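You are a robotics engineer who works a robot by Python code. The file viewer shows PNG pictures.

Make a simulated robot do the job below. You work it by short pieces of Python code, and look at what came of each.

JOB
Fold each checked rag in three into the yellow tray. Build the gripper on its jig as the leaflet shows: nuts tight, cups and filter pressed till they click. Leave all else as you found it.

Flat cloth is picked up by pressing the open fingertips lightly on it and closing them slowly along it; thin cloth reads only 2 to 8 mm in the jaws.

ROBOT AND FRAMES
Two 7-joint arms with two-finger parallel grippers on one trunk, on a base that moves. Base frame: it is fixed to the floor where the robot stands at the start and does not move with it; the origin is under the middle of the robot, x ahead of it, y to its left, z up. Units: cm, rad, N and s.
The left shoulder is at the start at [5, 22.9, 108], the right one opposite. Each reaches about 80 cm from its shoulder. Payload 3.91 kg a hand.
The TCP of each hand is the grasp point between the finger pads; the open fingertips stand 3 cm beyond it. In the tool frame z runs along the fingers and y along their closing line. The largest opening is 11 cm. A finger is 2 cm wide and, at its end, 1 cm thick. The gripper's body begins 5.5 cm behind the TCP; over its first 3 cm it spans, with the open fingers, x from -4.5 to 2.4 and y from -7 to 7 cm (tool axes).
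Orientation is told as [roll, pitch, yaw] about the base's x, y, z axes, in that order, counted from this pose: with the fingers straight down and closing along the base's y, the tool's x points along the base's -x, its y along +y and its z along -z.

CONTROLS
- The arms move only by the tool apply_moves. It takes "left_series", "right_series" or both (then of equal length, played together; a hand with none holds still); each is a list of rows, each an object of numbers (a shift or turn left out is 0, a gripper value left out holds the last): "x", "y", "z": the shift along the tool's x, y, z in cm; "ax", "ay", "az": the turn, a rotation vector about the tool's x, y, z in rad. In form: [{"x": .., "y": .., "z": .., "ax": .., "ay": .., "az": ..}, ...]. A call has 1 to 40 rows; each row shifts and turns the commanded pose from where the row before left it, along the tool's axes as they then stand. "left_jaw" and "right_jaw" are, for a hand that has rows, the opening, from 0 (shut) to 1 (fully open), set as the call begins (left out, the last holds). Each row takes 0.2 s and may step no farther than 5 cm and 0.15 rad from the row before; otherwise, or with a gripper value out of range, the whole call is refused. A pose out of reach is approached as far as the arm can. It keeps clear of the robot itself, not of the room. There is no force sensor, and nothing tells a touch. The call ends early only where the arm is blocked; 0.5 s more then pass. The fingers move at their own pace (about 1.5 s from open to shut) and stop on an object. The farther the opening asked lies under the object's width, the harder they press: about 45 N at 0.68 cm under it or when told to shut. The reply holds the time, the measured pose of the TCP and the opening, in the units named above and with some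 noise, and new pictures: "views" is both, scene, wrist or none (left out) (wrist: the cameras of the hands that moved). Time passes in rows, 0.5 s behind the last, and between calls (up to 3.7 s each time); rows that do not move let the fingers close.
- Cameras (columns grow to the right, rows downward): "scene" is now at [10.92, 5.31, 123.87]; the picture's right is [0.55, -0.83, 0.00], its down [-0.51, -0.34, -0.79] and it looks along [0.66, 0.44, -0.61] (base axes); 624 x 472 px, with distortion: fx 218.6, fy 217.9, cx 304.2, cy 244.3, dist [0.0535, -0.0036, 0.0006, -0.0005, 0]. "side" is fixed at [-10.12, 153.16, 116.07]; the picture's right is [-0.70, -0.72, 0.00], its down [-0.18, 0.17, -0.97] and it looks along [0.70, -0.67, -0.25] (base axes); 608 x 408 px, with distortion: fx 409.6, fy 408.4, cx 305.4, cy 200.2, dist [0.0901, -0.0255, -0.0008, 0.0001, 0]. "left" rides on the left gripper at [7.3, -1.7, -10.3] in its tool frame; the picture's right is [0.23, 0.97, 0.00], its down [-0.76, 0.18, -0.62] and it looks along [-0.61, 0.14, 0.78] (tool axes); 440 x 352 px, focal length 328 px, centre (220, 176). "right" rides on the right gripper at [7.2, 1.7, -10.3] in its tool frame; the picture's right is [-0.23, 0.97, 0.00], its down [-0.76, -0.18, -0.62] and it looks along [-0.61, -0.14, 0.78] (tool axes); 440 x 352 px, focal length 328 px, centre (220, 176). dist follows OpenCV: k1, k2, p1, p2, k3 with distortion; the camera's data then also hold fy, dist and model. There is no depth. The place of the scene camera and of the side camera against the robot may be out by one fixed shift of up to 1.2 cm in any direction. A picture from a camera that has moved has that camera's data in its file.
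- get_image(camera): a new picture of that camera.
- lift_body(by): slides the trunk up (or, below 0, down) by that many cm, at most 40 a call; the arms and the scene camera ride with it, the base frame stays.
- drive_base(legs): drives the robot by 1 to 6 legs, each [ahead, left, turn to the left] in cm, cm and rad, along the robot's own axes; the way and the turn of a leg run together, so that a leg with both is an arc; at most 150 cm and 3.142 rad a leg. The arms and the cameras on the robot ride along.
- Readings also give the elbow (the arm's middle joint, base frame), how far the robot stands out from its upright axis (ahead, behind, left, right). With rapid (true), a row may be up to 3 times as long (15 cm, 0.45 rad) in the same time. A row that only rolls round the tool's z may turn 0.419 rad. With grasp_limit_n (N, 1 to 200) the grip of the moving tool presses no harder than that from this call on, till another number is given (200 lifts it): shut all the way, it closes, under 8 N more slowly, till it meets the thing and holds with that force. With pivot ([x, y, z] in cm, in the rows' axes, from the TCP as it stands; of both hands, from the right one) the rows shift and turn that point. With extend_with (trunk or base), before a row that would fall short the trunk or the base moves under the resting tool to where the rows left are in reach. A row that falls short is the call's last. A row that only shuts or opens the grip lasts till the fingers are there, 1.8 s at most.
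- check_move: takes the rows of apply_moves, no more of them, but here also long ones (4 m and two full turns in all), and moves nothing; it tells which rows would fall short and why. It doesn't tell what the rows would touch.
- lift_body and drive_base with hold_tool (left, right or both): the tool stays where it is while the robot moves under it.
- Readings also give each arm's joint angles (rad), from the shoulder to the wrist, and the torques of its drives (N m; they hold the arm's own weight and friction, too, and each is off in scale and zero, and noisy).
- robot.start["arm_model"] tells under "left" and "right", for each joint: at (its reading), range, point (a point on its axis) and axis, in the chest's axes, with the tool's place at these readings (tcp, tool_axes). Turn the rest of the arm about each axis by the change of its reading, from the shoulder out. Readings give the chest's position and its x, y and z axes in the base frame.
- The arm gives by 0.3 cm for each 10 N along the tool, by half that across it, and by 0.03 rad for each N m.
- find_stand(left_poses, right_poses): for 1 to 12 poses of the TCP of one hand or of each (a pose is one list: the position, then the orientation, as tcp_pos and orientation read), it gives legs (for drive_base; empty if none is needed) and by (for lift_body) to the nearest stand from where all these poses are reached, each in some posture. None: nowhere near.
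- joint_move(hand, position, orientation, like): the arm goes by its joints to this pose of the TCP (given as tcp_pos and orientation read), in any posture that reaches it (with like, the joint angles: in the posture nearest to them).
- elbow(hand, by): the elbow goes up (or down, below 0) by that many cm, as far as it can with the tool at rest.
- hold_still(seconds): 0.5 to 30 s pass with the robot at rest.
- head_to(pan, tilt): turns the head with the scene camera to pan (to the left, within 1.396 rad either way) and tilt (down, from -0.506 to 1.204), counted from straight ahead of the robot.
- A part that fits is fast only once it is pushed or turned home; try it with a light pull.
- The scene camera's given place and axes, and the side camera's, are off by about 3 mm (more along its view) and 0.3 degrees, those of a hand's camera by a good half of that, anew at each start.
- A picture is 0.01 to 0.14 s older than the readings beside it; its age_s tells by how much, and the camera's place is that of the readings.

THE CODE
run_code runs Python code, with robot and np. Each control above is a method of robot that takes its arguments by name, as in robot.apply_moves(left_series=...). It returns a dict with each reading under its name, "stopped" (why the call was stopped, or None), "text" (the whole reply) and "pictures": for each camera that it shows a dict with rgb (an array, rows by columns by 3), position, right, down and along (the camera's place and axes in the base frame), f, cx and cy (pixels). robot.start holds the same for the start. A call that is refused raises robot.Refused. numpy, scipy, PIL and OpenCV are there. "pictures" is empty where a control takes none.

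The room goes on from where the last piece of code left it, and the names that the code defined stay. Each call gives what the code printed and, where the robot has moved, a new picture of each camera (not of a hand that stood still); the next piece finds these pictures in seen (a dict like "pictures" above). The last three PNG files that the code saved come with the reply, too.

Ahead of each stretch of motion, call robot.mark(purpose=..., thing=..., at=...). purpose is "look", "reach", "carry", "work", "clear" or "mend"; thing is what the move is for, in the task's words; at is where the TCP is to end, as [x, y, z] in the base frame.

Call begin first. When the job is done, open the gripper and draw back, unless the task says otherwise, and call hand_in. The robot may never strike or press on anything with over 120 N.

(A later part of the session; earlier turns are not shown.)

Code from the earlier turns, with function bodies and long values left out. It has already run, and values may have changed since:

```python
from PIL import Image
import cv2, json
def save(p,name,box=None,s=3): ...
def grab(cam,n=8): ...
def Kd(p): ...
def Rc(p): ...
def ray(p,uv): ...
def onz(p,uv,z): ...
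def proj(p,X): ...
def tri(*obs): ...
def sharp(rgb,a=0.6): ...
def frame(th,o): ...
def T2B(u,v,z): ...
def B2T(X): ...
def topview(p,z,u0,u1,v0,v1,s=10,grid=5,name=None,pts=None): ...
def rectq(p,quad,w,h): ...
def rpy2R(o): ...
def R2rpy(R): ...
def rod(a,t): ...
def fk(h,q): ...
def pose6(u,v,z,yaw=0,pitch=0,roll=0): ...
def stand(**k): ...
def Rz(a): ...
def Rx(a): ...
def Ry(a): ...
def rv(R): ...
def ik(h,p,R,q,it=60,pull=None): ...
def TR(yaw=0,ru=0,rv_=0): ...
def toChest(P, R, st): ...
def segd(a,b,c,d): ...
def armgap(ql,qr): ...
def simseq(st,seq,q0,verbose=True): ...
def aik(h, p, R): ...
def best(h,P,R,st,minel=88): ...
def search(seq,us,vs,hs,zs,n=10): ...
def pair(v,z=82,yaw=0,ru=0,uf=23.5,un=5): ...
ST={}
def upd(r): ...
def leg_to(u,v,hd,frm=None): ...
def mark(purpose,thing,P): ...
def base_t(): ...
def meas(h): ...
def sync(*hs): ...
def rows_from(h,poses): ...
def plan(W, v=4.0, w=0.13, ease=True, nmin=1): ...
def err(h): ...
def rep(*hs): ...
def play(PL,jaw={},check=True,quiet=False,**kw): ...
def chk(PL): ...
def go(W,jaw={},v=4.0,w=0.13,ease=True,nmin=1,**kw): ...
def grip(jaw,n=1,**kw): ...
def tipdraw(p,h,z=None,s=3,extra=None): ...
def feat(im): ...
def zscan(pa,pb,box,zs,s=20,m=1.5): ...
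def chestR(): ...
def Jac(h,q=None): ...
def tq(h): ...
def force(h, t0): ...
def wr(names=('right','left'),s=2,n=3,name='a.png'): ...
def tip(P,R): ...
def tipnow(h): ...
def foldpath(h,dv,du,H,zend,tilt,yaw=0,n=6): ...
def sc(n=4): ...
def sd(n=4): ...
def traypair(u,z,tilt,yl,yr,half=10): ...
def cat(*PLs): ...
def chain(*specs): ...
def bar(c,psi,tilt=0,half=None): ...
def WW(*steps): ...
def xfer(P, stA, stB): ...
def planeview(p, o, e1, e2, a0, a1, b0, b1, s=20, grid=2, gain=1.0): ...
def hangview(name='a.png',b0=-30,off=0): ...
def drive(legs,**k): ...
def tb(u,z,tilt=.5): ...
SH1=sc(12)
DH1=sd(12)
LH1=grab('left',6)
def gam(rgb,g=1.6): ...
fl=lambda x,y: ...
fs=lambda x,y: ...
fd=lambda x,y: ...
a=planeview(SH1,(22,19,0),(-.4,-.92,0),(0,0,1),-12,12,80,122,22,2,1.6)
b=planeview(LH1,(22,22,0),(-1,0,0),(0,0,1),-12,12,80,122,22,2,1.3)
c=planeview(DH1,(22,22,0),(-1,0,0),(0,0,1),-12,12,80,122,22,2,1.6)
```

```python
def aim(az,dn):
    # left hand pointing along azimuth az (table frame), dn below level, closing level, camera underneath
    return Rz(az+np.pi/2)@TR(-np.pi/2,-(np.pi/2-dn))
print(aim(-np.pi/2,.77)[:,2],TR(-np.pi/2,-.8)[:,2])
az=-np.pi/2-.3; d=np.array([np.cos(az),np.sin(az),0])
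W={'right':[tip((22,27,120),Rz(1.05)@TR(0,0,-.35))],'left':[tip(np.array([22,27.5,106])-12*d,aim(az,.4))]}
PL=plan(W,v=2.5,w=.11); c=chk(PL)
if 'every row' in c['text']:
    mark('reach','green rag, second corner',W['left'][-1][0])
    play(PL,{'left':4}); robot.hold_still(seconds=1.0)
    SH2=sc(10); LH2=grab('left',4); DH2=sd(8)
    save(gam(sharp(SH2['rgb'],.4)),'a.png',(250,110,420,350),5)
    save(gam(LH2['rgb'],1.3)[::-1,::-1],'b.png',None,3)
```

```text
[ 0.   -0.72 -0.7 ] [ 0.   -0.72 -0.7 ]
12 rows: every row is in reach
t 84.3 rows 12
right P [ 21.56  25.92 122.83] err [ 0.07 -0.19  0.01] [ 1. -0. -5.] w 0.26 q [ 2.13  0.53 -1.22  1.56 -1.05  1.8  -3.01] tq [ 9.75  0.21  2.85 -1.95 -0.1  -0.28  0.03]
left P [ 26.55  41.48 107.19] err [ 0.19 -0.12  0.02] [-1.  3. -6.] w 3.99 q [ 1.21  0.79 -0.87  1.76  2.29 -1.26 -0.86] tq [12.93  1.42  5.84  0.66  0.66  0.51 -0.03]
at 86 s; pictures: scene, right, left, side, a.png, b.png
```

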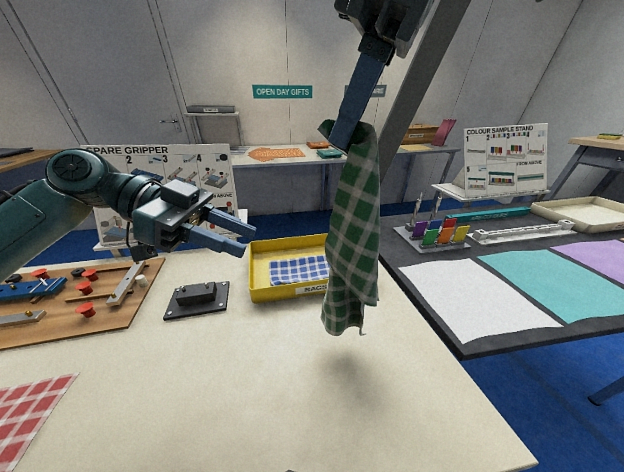

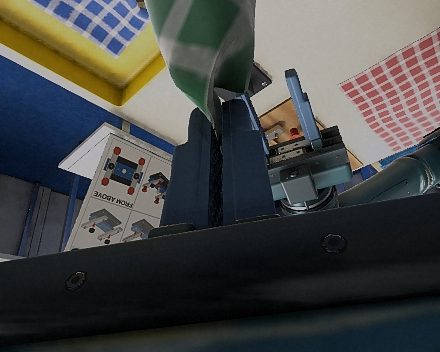

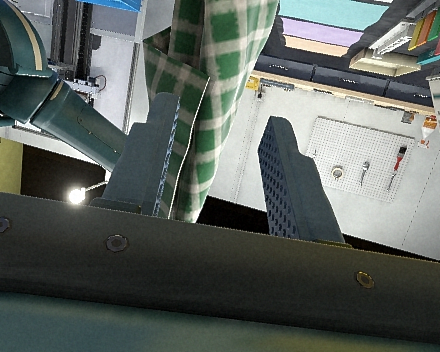

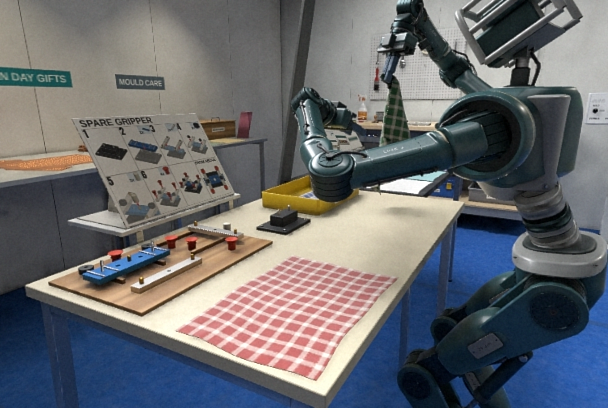

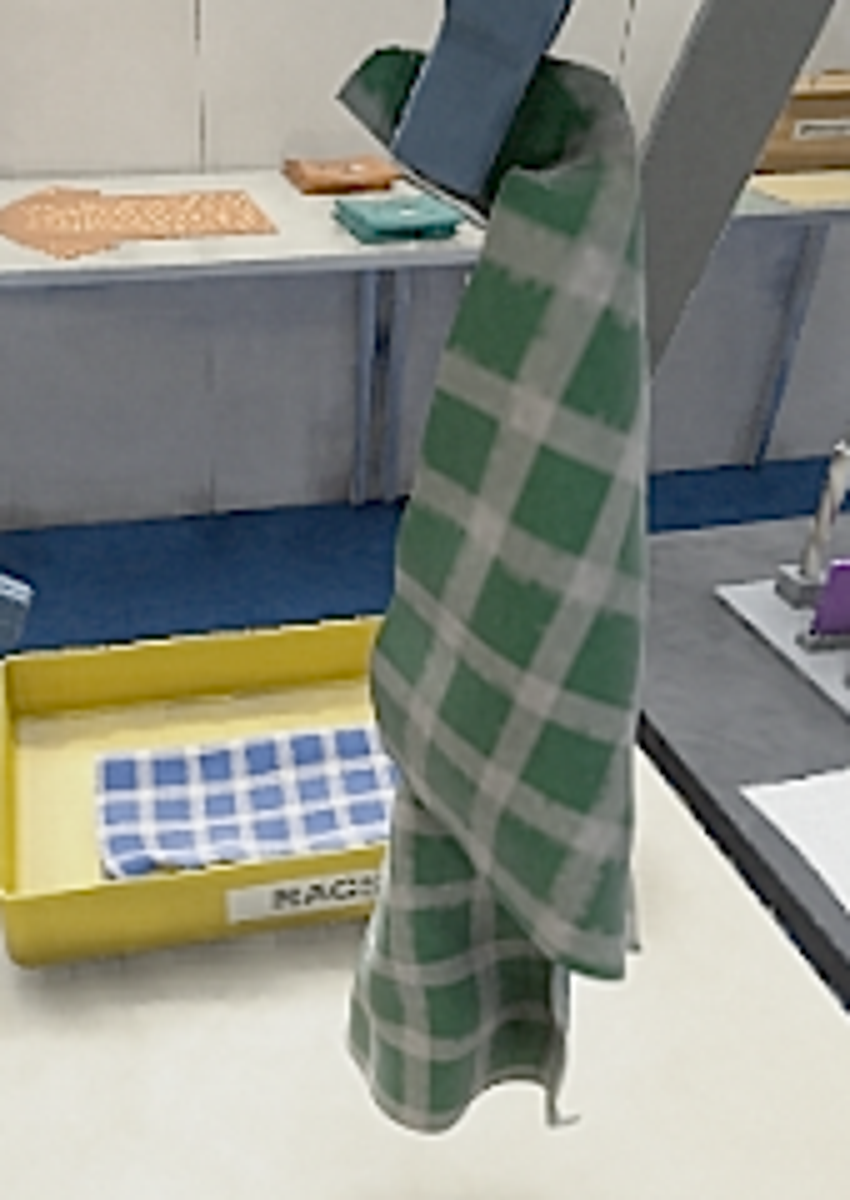

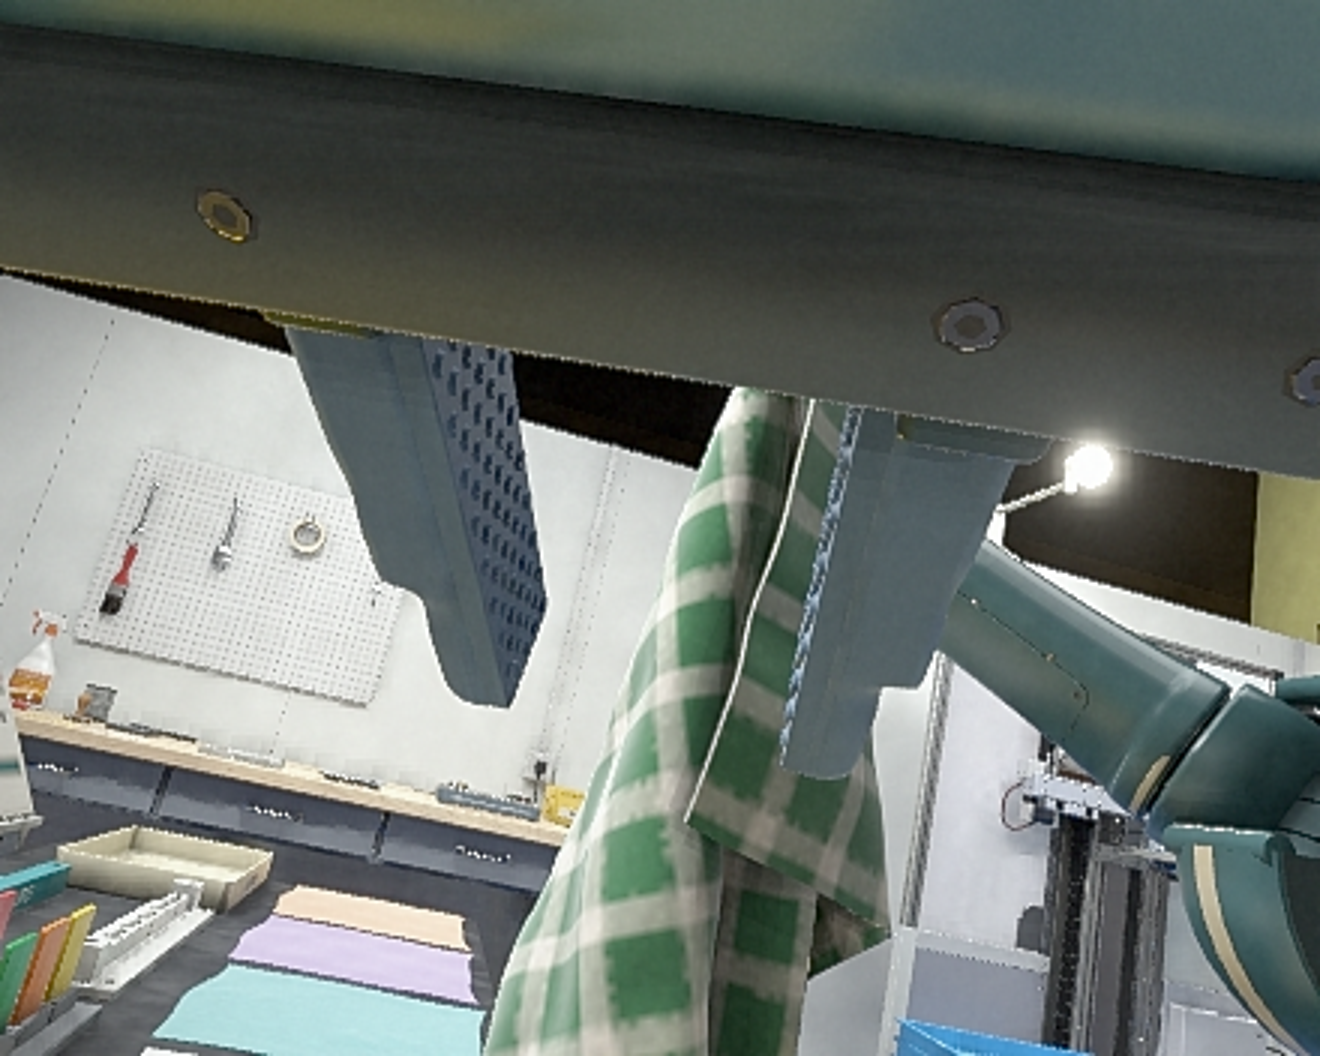

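```python
fl=lambda x,y:np.array([440-x/3,352-y/3]); fs=lambda x,y:np.array([250+x/5,110+y/5])
for nm,a,b in [('A',(688,820),(374,690)),('e1',(703,790),(374,660)),('x11',(762,835),(418,730)),('x12',(833,885),(487,845)),('x21',(775,745),(447,640)),('e2',(733,690),(398,575)),('e3',(752,600),(412,475)),('in',(690,915),(403,905)),('in2',(730,975),(407,985)),('in3',(790,975),(480,895))]:
    X,e=tri((LH2,fl(*a)),(SH2,fs(*b))); print(nm,B2T(X),e)
save(gam(LH2['rgb'],1.4)[::-1,::-1],'b.png',(160,125,310,352),5)
save(gam(sharp(SH2['rgb'],.4)),'a.png',(310,195,385,305),10)
save(gam(sharp(DH2['rgb'],.4)),'c.png',(365,70,430,205),8)
```

```text
A [ 22.22  26.82 104.65] [array([3.8, 9.1]), array([-0.2,  4.9])]
e1 [ 22.08  26.9  105.67] [array([ 4.4, 11.2]), array([-0.1,  6.2])]
x11 [ 19.92  26.14 104.68] [array([4.2, 8.9]), array([-0.4,  5.3])]
x12 [ 16.85  24.96 103.32] [array([1.9, 3.3]), array([-0.3,  2.2])]
x21 [ 19.89  25.46 107.48] [array([ 4.5, 11.4]), array([-0.1,  7.4])]
e2 [ 21.66  26.38 108.69] [array([ 3.9, 12.1]), array([0.4, 7.5])]
e3 [ 21.53  26.11 111.64] [array([ 3.2, 13.8]), array([1.3, 9.3])]
in [ 19.91  26.11 100.54] [array([-10.1, -16.3]), array([ 0.9, -9.4])]
in2 [18.26 26.27 99.13] [array([-13.3, -19. ]), array([  1.6, -11.4])]
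in3 [ 17.54  24.62 100.61] [array([1.8, 3. ]), array([-0.3,  1.8])]
at 86 s; pictures: b.png, a.png, c.png
```

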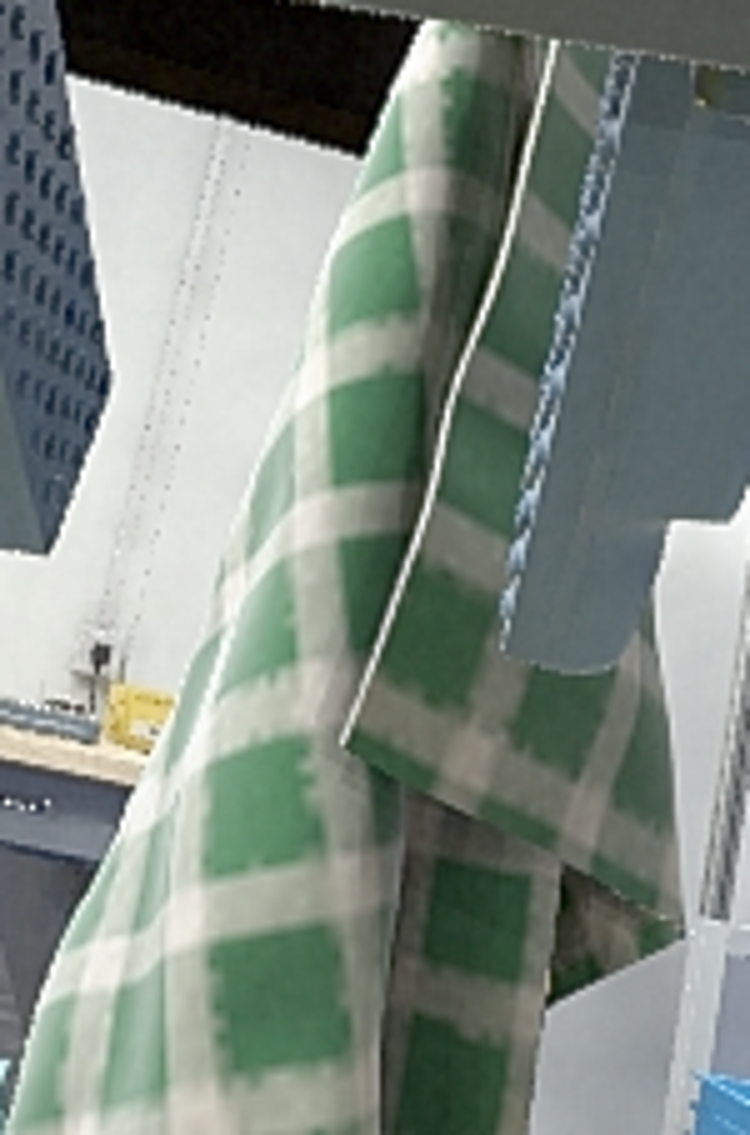

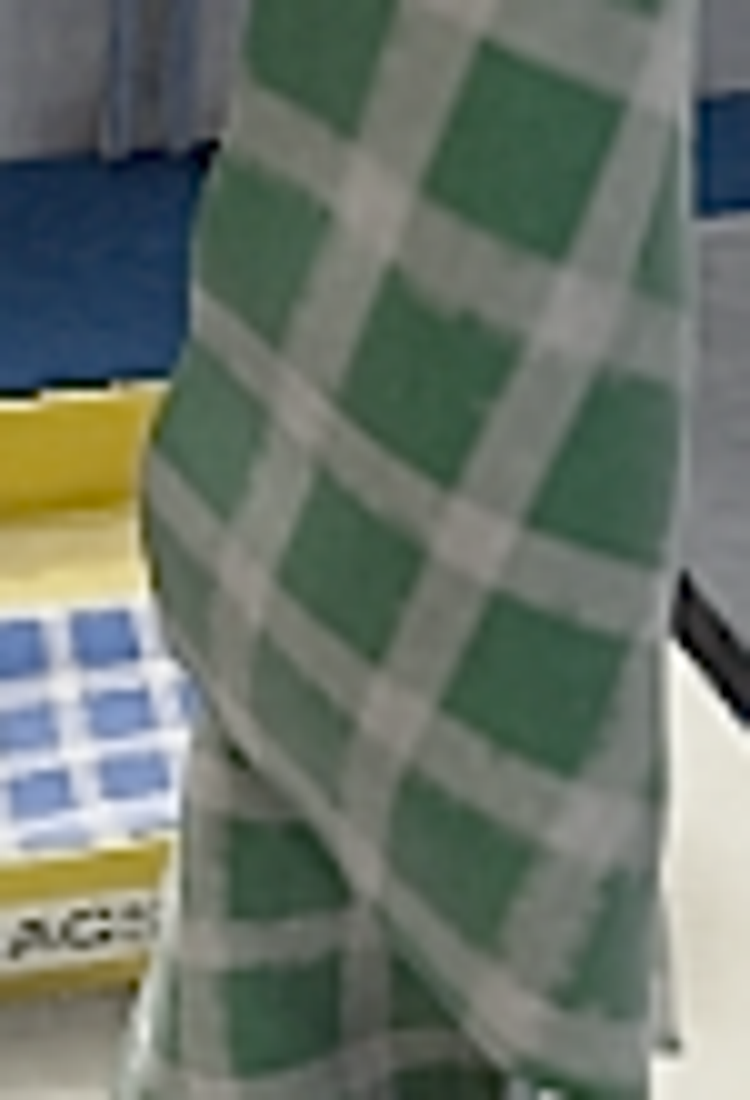

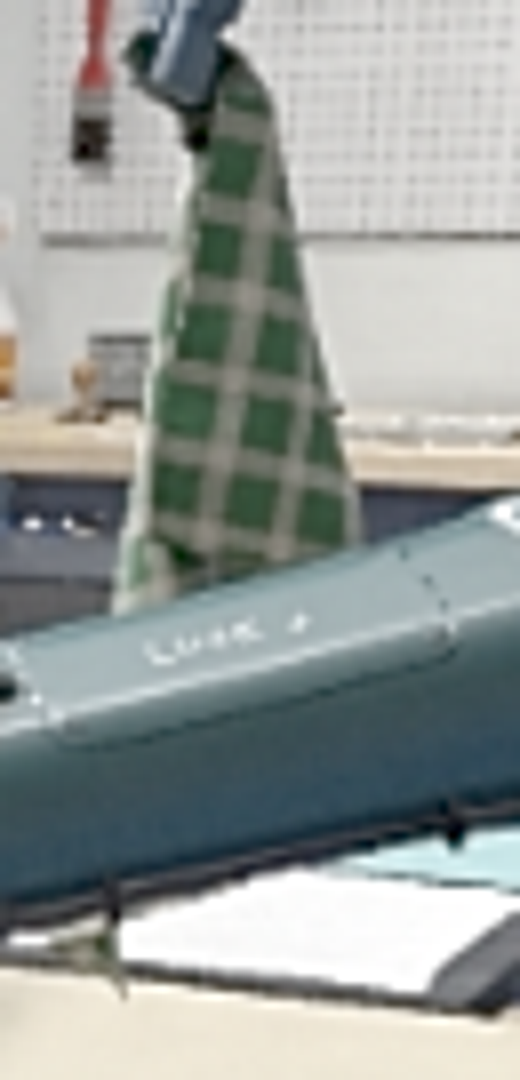

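```python
fl2=lambda x,y:np.array([440-(160+x/5),352-(125+y/5)]); fs2=lambda x,y:np.array([310+x/10,195+y/10])
for nm,a,b in [('A',(342,745),(160,625)),('e1',(372,685),(155,590)),('x11',(480,760),(232,715)),('x12',(590,835),(365,865)),('x21',(512,610),(245,572)),('x22',(635,665),(395,710)),('e2',(425,515),(152,465)),('e3',(465,360),(197,305)),('inner',(340,895),(200,780)),('in3',(545,850),(365,930))]:
    X,e=tri((LH2,fl2(*a)),(SH2,fs2(*b))); print(nm,B2T(X),e)
X,e=tri((DH2,np.array([365+147/8,70+538/8])),(SH2,fs2(160,625))); print(B2T(X),e)
```

```text
A [ 21.81  26.67 103.98] [array([0.2, 0.4]), array([-0. ,  0.2])]
e1 [ 21.54  26.88 104.97] [array([-0.1, -0.2]), array([ 0. , -0.1])]
x11 [ 19.32  26.29 104.19] [array([0., 0.]), array([-0.,  0.])]
x12 [ 16.72  25.11 103.37] [array([0.2, 0.3]), array([-0. ,  0.2])]
x21 [ 19.28  26.32 106.78] [array([0.3, 0.7]), array([-0. ,  0.4])]
x22 [ 16.42  25.15 106.42] [array([0.3, 0.6]), array([-0. ,  0.4])]
e2 [ 21.21  27.18 107.71] [array([-0.7, -1.8]), array([-0.1, -1.1])]
e3 [ 20.94  26.8  110.5 ] [array([-0.7, -2. ]), array([-0.2, -1.3])]
inner [ 21.07  26.06 101.52] [array([-0.9, -1.7]), array([ 0.1, -0.9])]
in3 [ 16.98  24.85 102.55] [array([-3.4, -5.3]), array([ 0.4, -3.6])]
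[ 21.6   26.61 103.73] [array([-0.8, -0.9]), array([0.6, 2.3])]
at 86 s; pictures: none, as the robot has not moved
```

```python
az=np.pi+.62; RA=aim(az,.45); nA=np.array([-np.sin(az),np.cos(az),0]); print(nA,RA[:,2])
wA=3.2
def ia(u,v,z): return tip(np.array([u,v,z])-wA/2*nA,RA)
W={'left':[tip((26,34,106),aim(np.pi+1.0,.42)),ia(23.6,28.6,105.3)]}
W2={'left':[ia(23.2,25.3,105.2)]}; W3={'left':[ia(19.8,24.9,105.0)]}
c=chk(chain((W,dict(v=2.5)),(W2,dict(v=1)),(W3,dict(v=1))))
def look2(name='a.png',box=(285,190,395,300)):
    a=grab('left',3); b=sc(6)
    A=cv2.resize(gam(a['rgb'],1.4)[::-1,::-1],None,fx=2.4,fy=2.4,interpolation=cv2.INTER_CUBIC)
    B=cv2.resize(gam(sharp(b['rgb'],.4))[box[1]:box[3],box[0]:box[2]],(A.shape[0],A.shape[0]),interpolation=cv2.INTER_CUBIC)
    Image.fromarray(np.hstack([A,B]).clip(0,255).astype(np.uint8)).save(name); return a,b
if 'every row' in c['text']:
    mark('reach','green rag, second corner',W3['left'][-1][0])
    go(W,{'left':wA},v=2.5); look2('a.png')
    go(W2,v=1); LH3,SH3=look2('b.png')
```

```text
[ 0.58 -0.81  0.  ] [-0.73 -0.52 -0.43]
19 rows: every row is in reach
t 88.6 rows 7
left P [ 24.9   31.36 106.67] err [ 0.03 -0.11  0.07] [ 2. -1. -4.] w 3.17 q [ 1.39  0.24 -1.    1.22  2.35 -1.76 -1.2 ] tq [15.6   0.34  5.34  1.9   0.74  0.39  0.04]
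t 90.6 rows 6
left P [ 24.49  28.08 106.56] err [ 0.02 -0.09  0.06] [ 2. -0. -2.] w 3.17 q [ 1.4   0.15 -1.01  1.16  2.32 -1.73 -1.2 ] tq [16.67 -0.69  5.1   1.63  0.74  0.36  0.02]
at 91 s; pictures: scene, left, side, a.png, b.png
```

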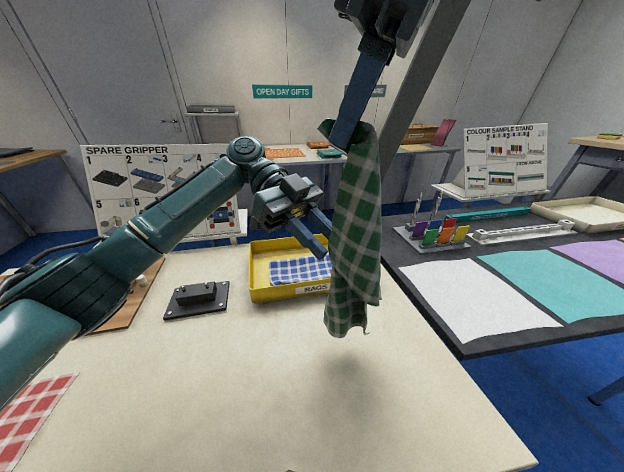

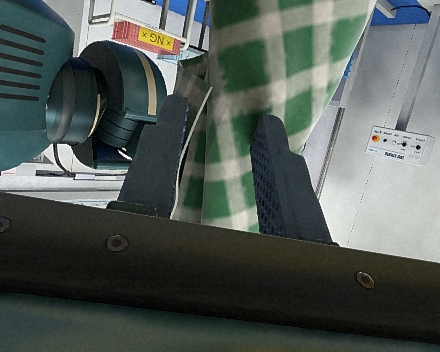

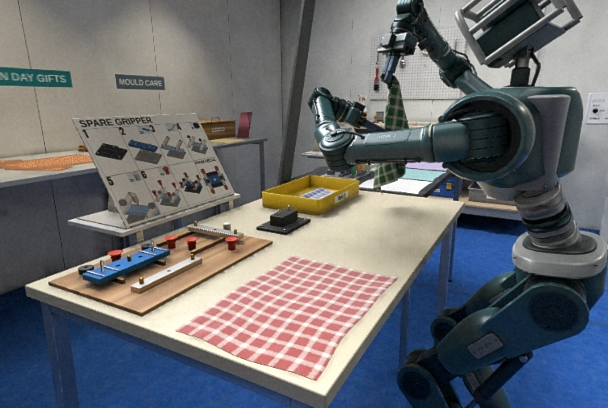

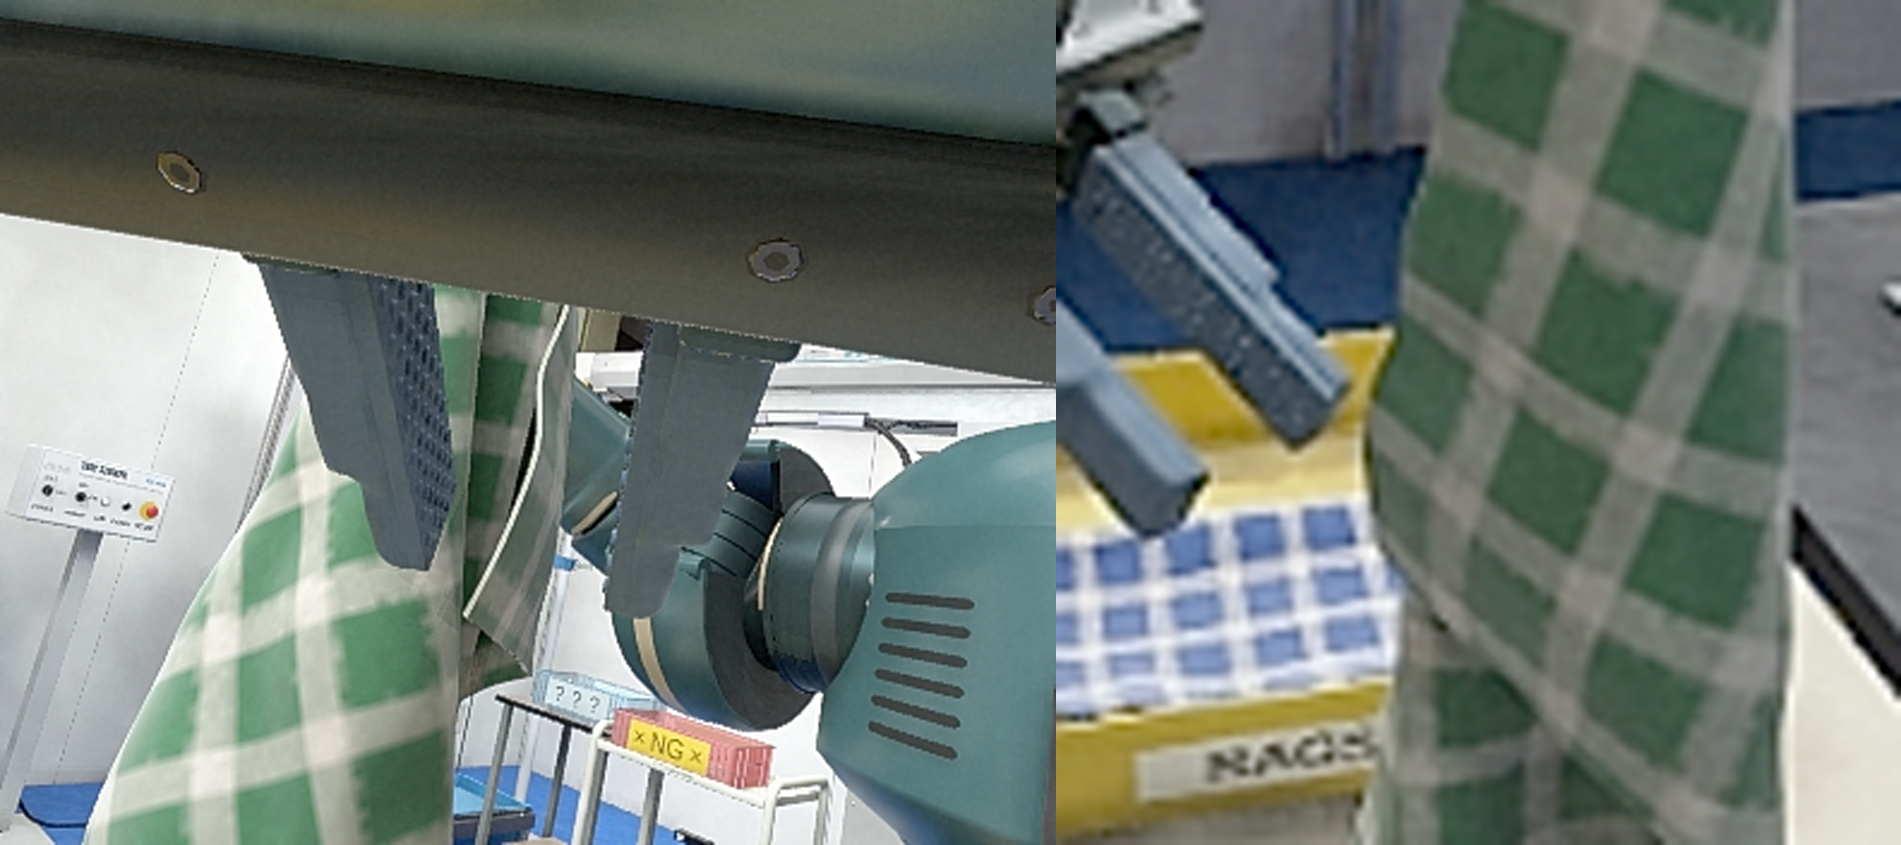

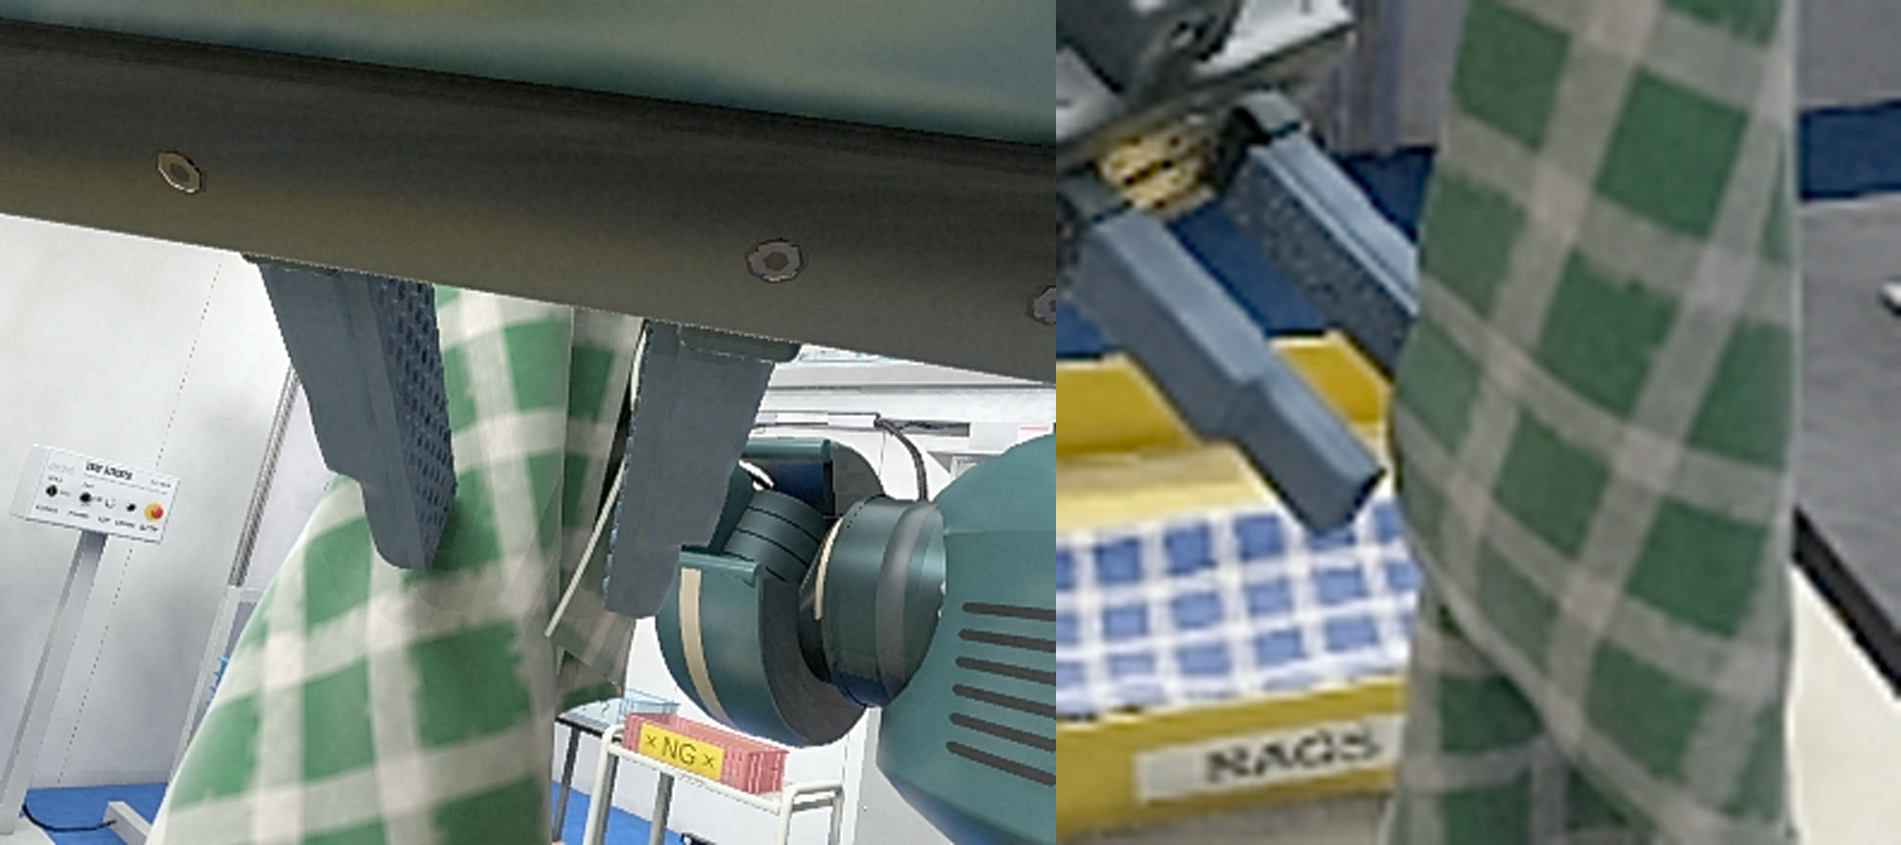

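```python
go({'left':[ia(23.5,27.2,107.0),ia(22.8,27.4,108.0),ia(21.0,26.15,107.5)]},v=1.0); LH3,SH3=look2('a.png')
```

```text
t 94.8 rows 9
left P [ 22.45  28.96 108.85] err [ 0.18 -0.06  0.05] [ 2. -0. -2.] w 3.17 q [ 1.42  0.21 -1.    1.28  2.37 -1.68 -1.11] tq [15.53 -0.84  5.17  1.04  0.73  0.39  0.03]
at 95 s; pictures: scene, left, side, a.png
```

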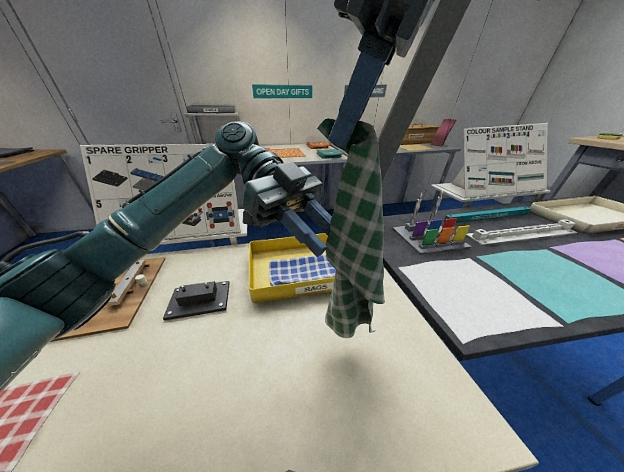

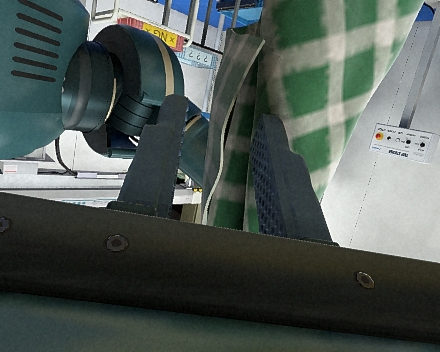

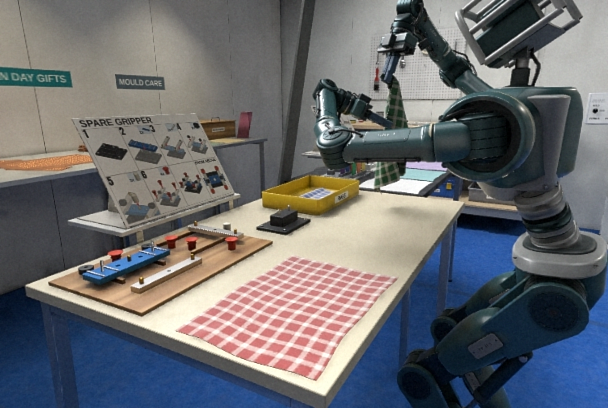

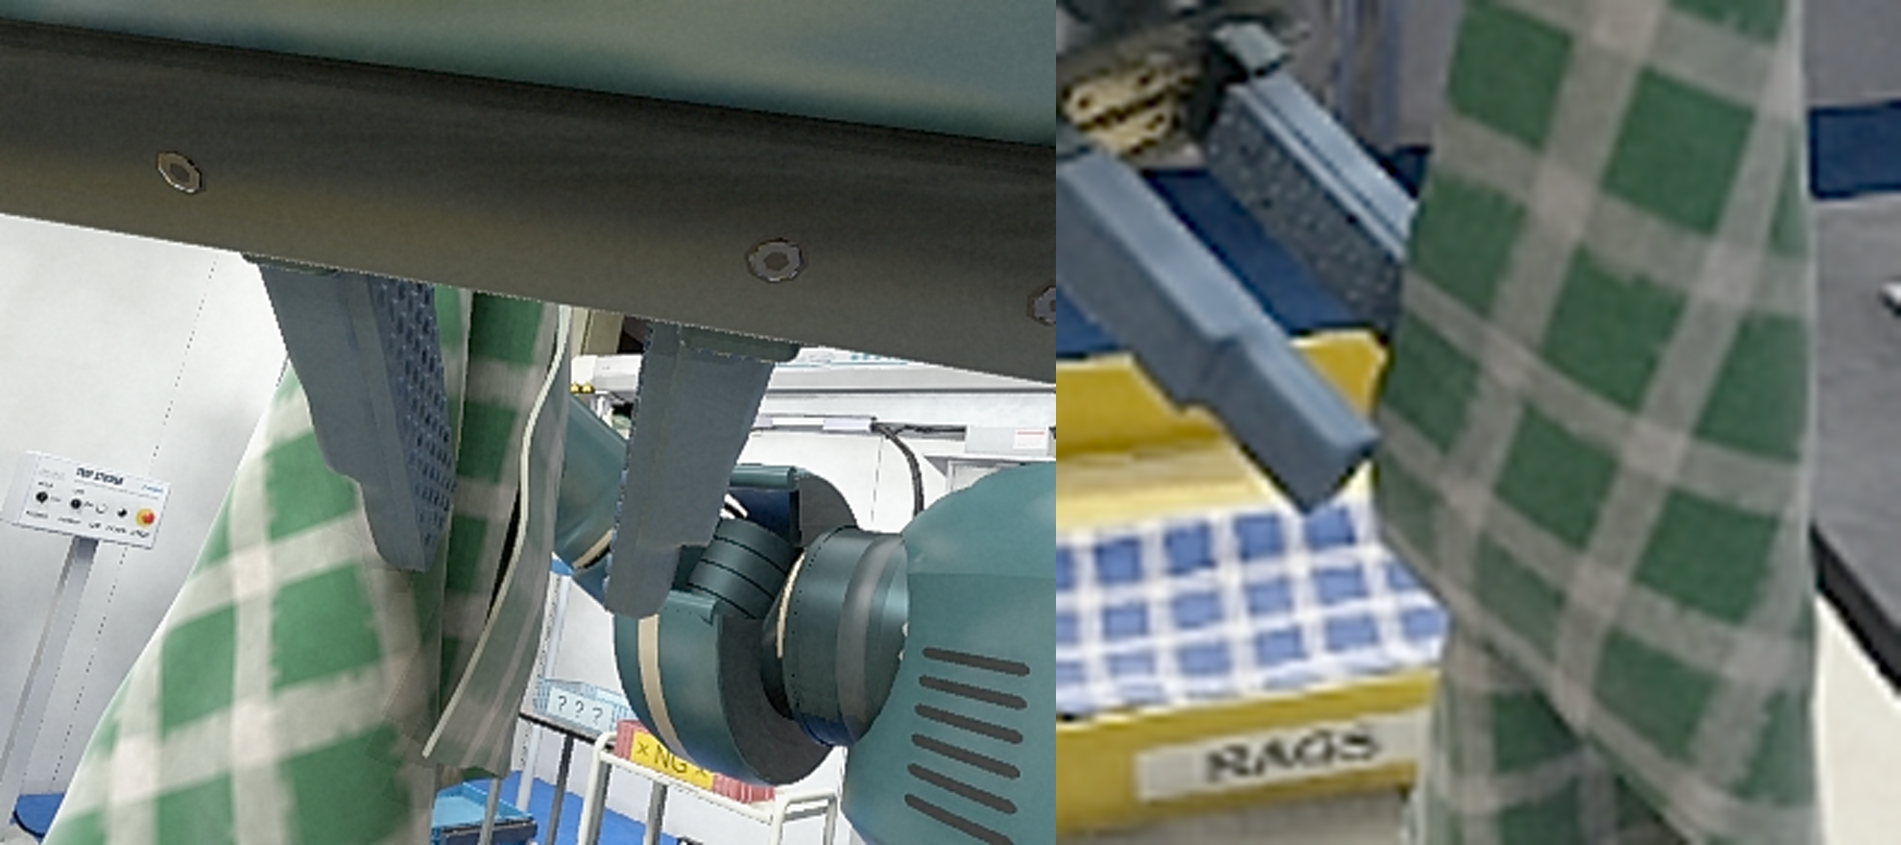

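```python
go({'left':[ia(19.4,25.3,106.0)]},v=.8); look2('a.png')
grip({'left':0},grasp_limit_n=7); look2('b.png')
```

```text
t 98.0 rows 5
left P [ 20.8   28.08 107.29] err [ 0.13 -0.1  -0.01] [ 3. -0.  0.] w 3.17 q [ 1.38  0.21 -1.01  1.36  2.34 -1.63 -1.09] tq [15.39 -1.1   5.35  1.67  0.74  0.4   0.01]
t 100.8 rows 1
left P [ 20.78  28.07 107.31] err [ 0.12 -0.1   0.01] [ 3. -0. -2.] w 0.2 q [ 1.38  0.21 -1.01  1.36  2.34 -1.63 -1.09] tq [15.68 -0.61  5.53  1.19  0.76  0.37  0.02]
at 101 s; pictures: scene, left, side, a.png, b.png
```

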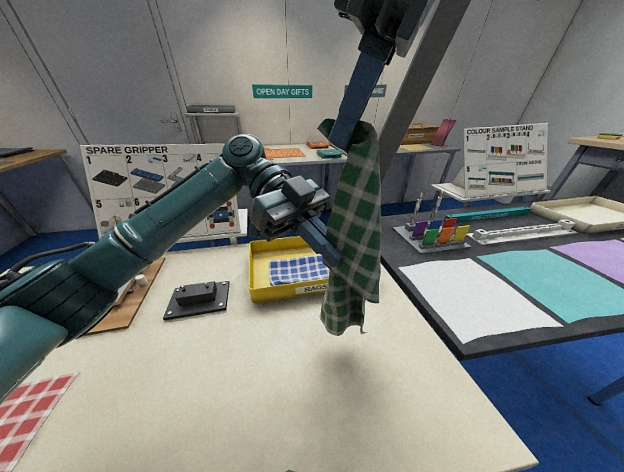

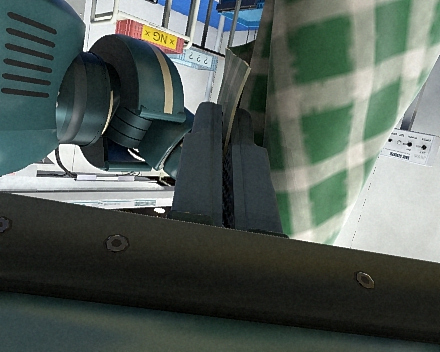

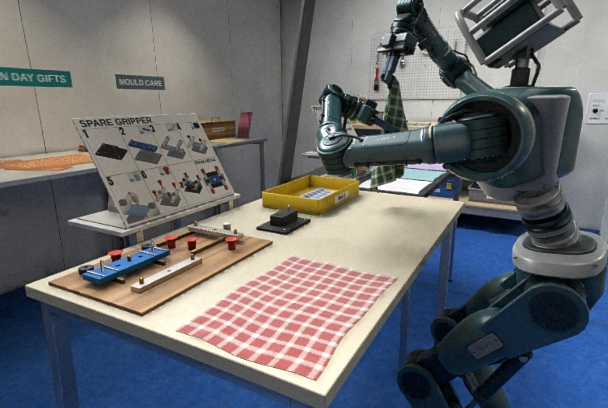

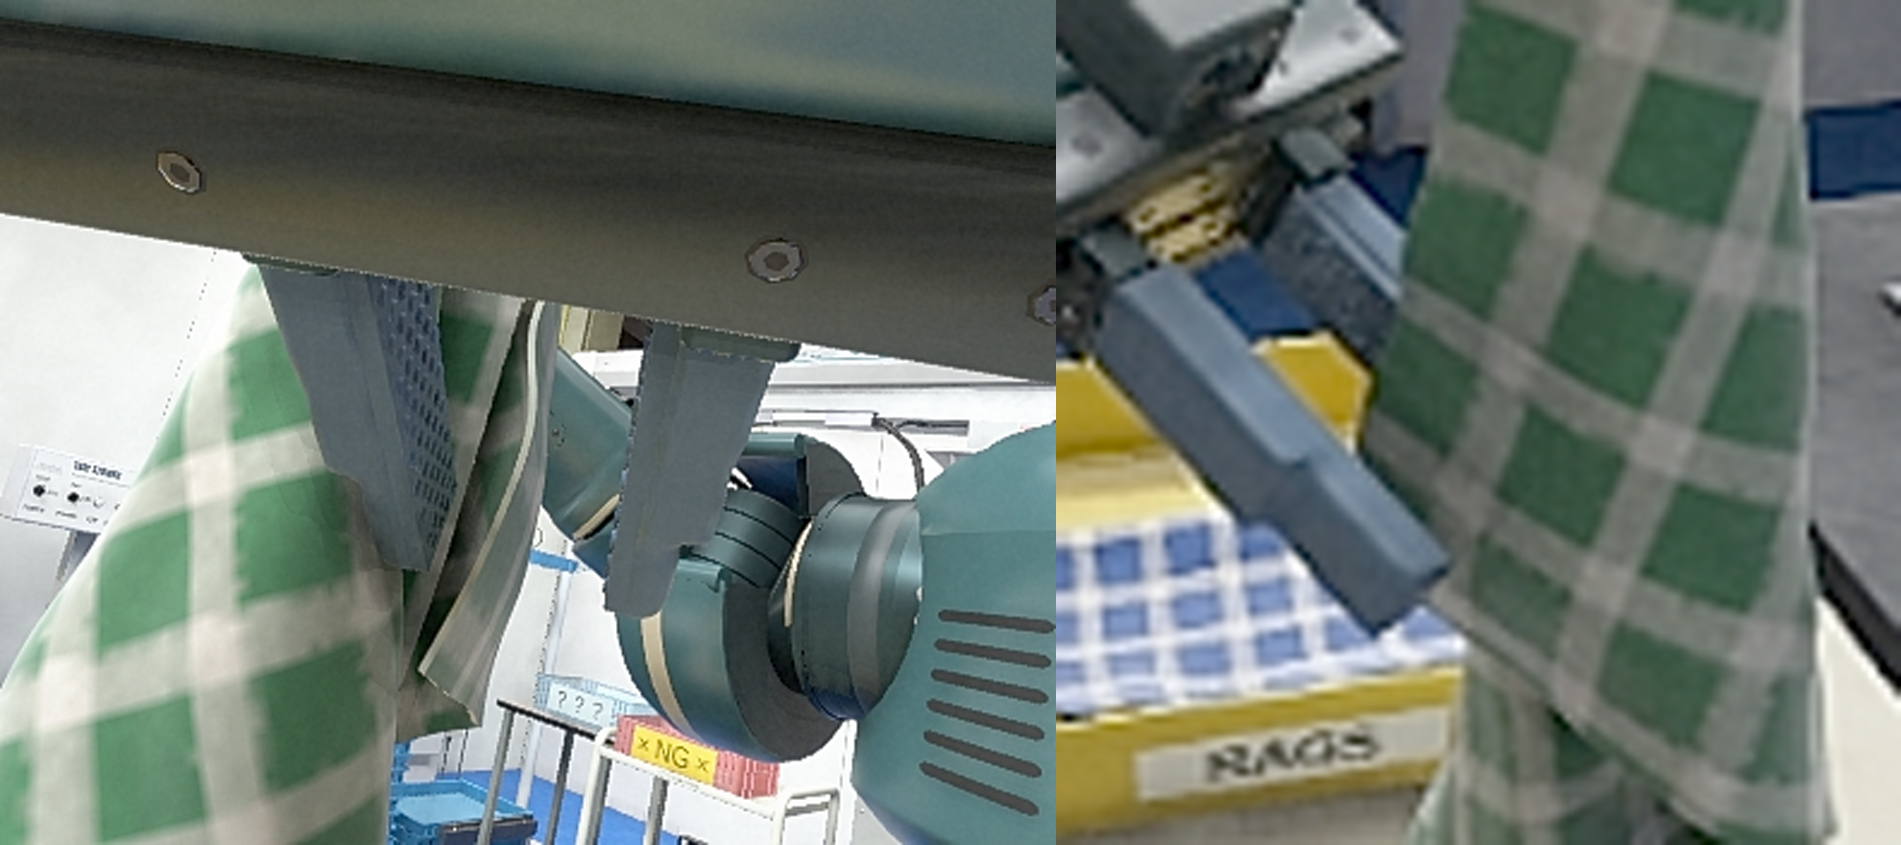

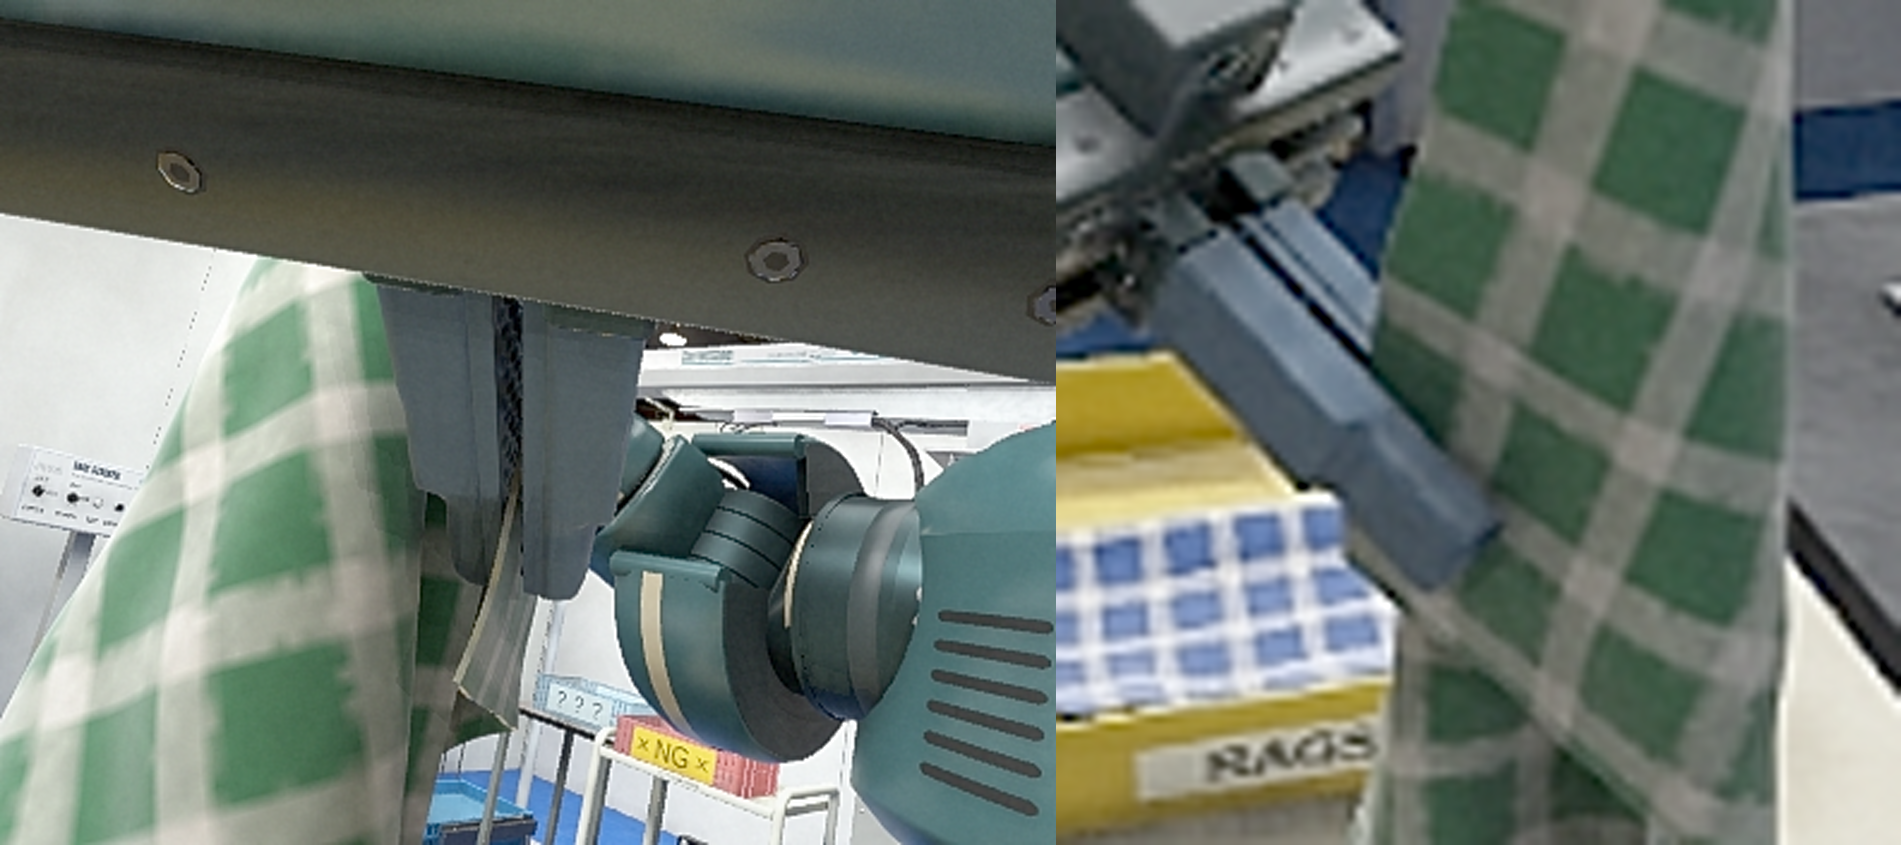

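```python
W={'right':[tip((22,25.5,119.5),Rz(.7)@TR(0,.1,-.35)),tip((22.5,23.5,119),Rz(.3)@TR(0,.22,-.35)),tip((23,22,119),TR(0,.3,-.35))],
   'left':[tip((19,31.5,107.2),aim(np.pi+1.15,.6)),tip((20,35,111.8),aim(np.pi+1.65,.95)),tip((21.5,36,119),TR(-np.pi/2,-.2,-.35))]}
PL=plan(W,v=2.2,w=.12); print([round(float(np.linalg.norm(a[0]+3*a[1][:,2]-b[0]-3*b[1][:,2])),1) for a,b in zip(PL['left'],PL['right'])]); c=chk(PL)
if 'every row' in c['text']:
    mark('work','spread the green rag',W['left'][-1][0])
    play(PL); robot.hold_still(seconds=.5); hangview('a.png',-40); wr(name='b.png')
```

```text
[14.4, 14.3, 14.2, 14.1, 14.0, 14.0, 14.0, 14.0, 13.9, 13.9, 13.7, 13.6, 13.6, 13.8, 13.9, 14.1]
16 rows: every row is in reach
t 106.5 rows 16
right P [ 22.07  21.05 121.63] err [ 0.1  -0.12 -0.06] [ 4. -2. -7.] w 0.26 q [ 2.22  0.73 -1.36  1.74 -1.11  1.66 -2.  ] tq [ 8.63 -0.33  3.23 -2.03 -0.29 -0.16  0.07]
left P [ 20.62  36.44 121.72] err [ 0.15 -0.12 -0.04] [ 2.  3. -3.] w 0.2 q [ 2.21  0.38 -1.26  1.67  1.91 -1.79 -0.01] tq [11.52  1.84  4.68 -3.49 -0.25  0.15  0.03]
at 108 s; pictures: scene, right, left, side, a.png, b.png
```

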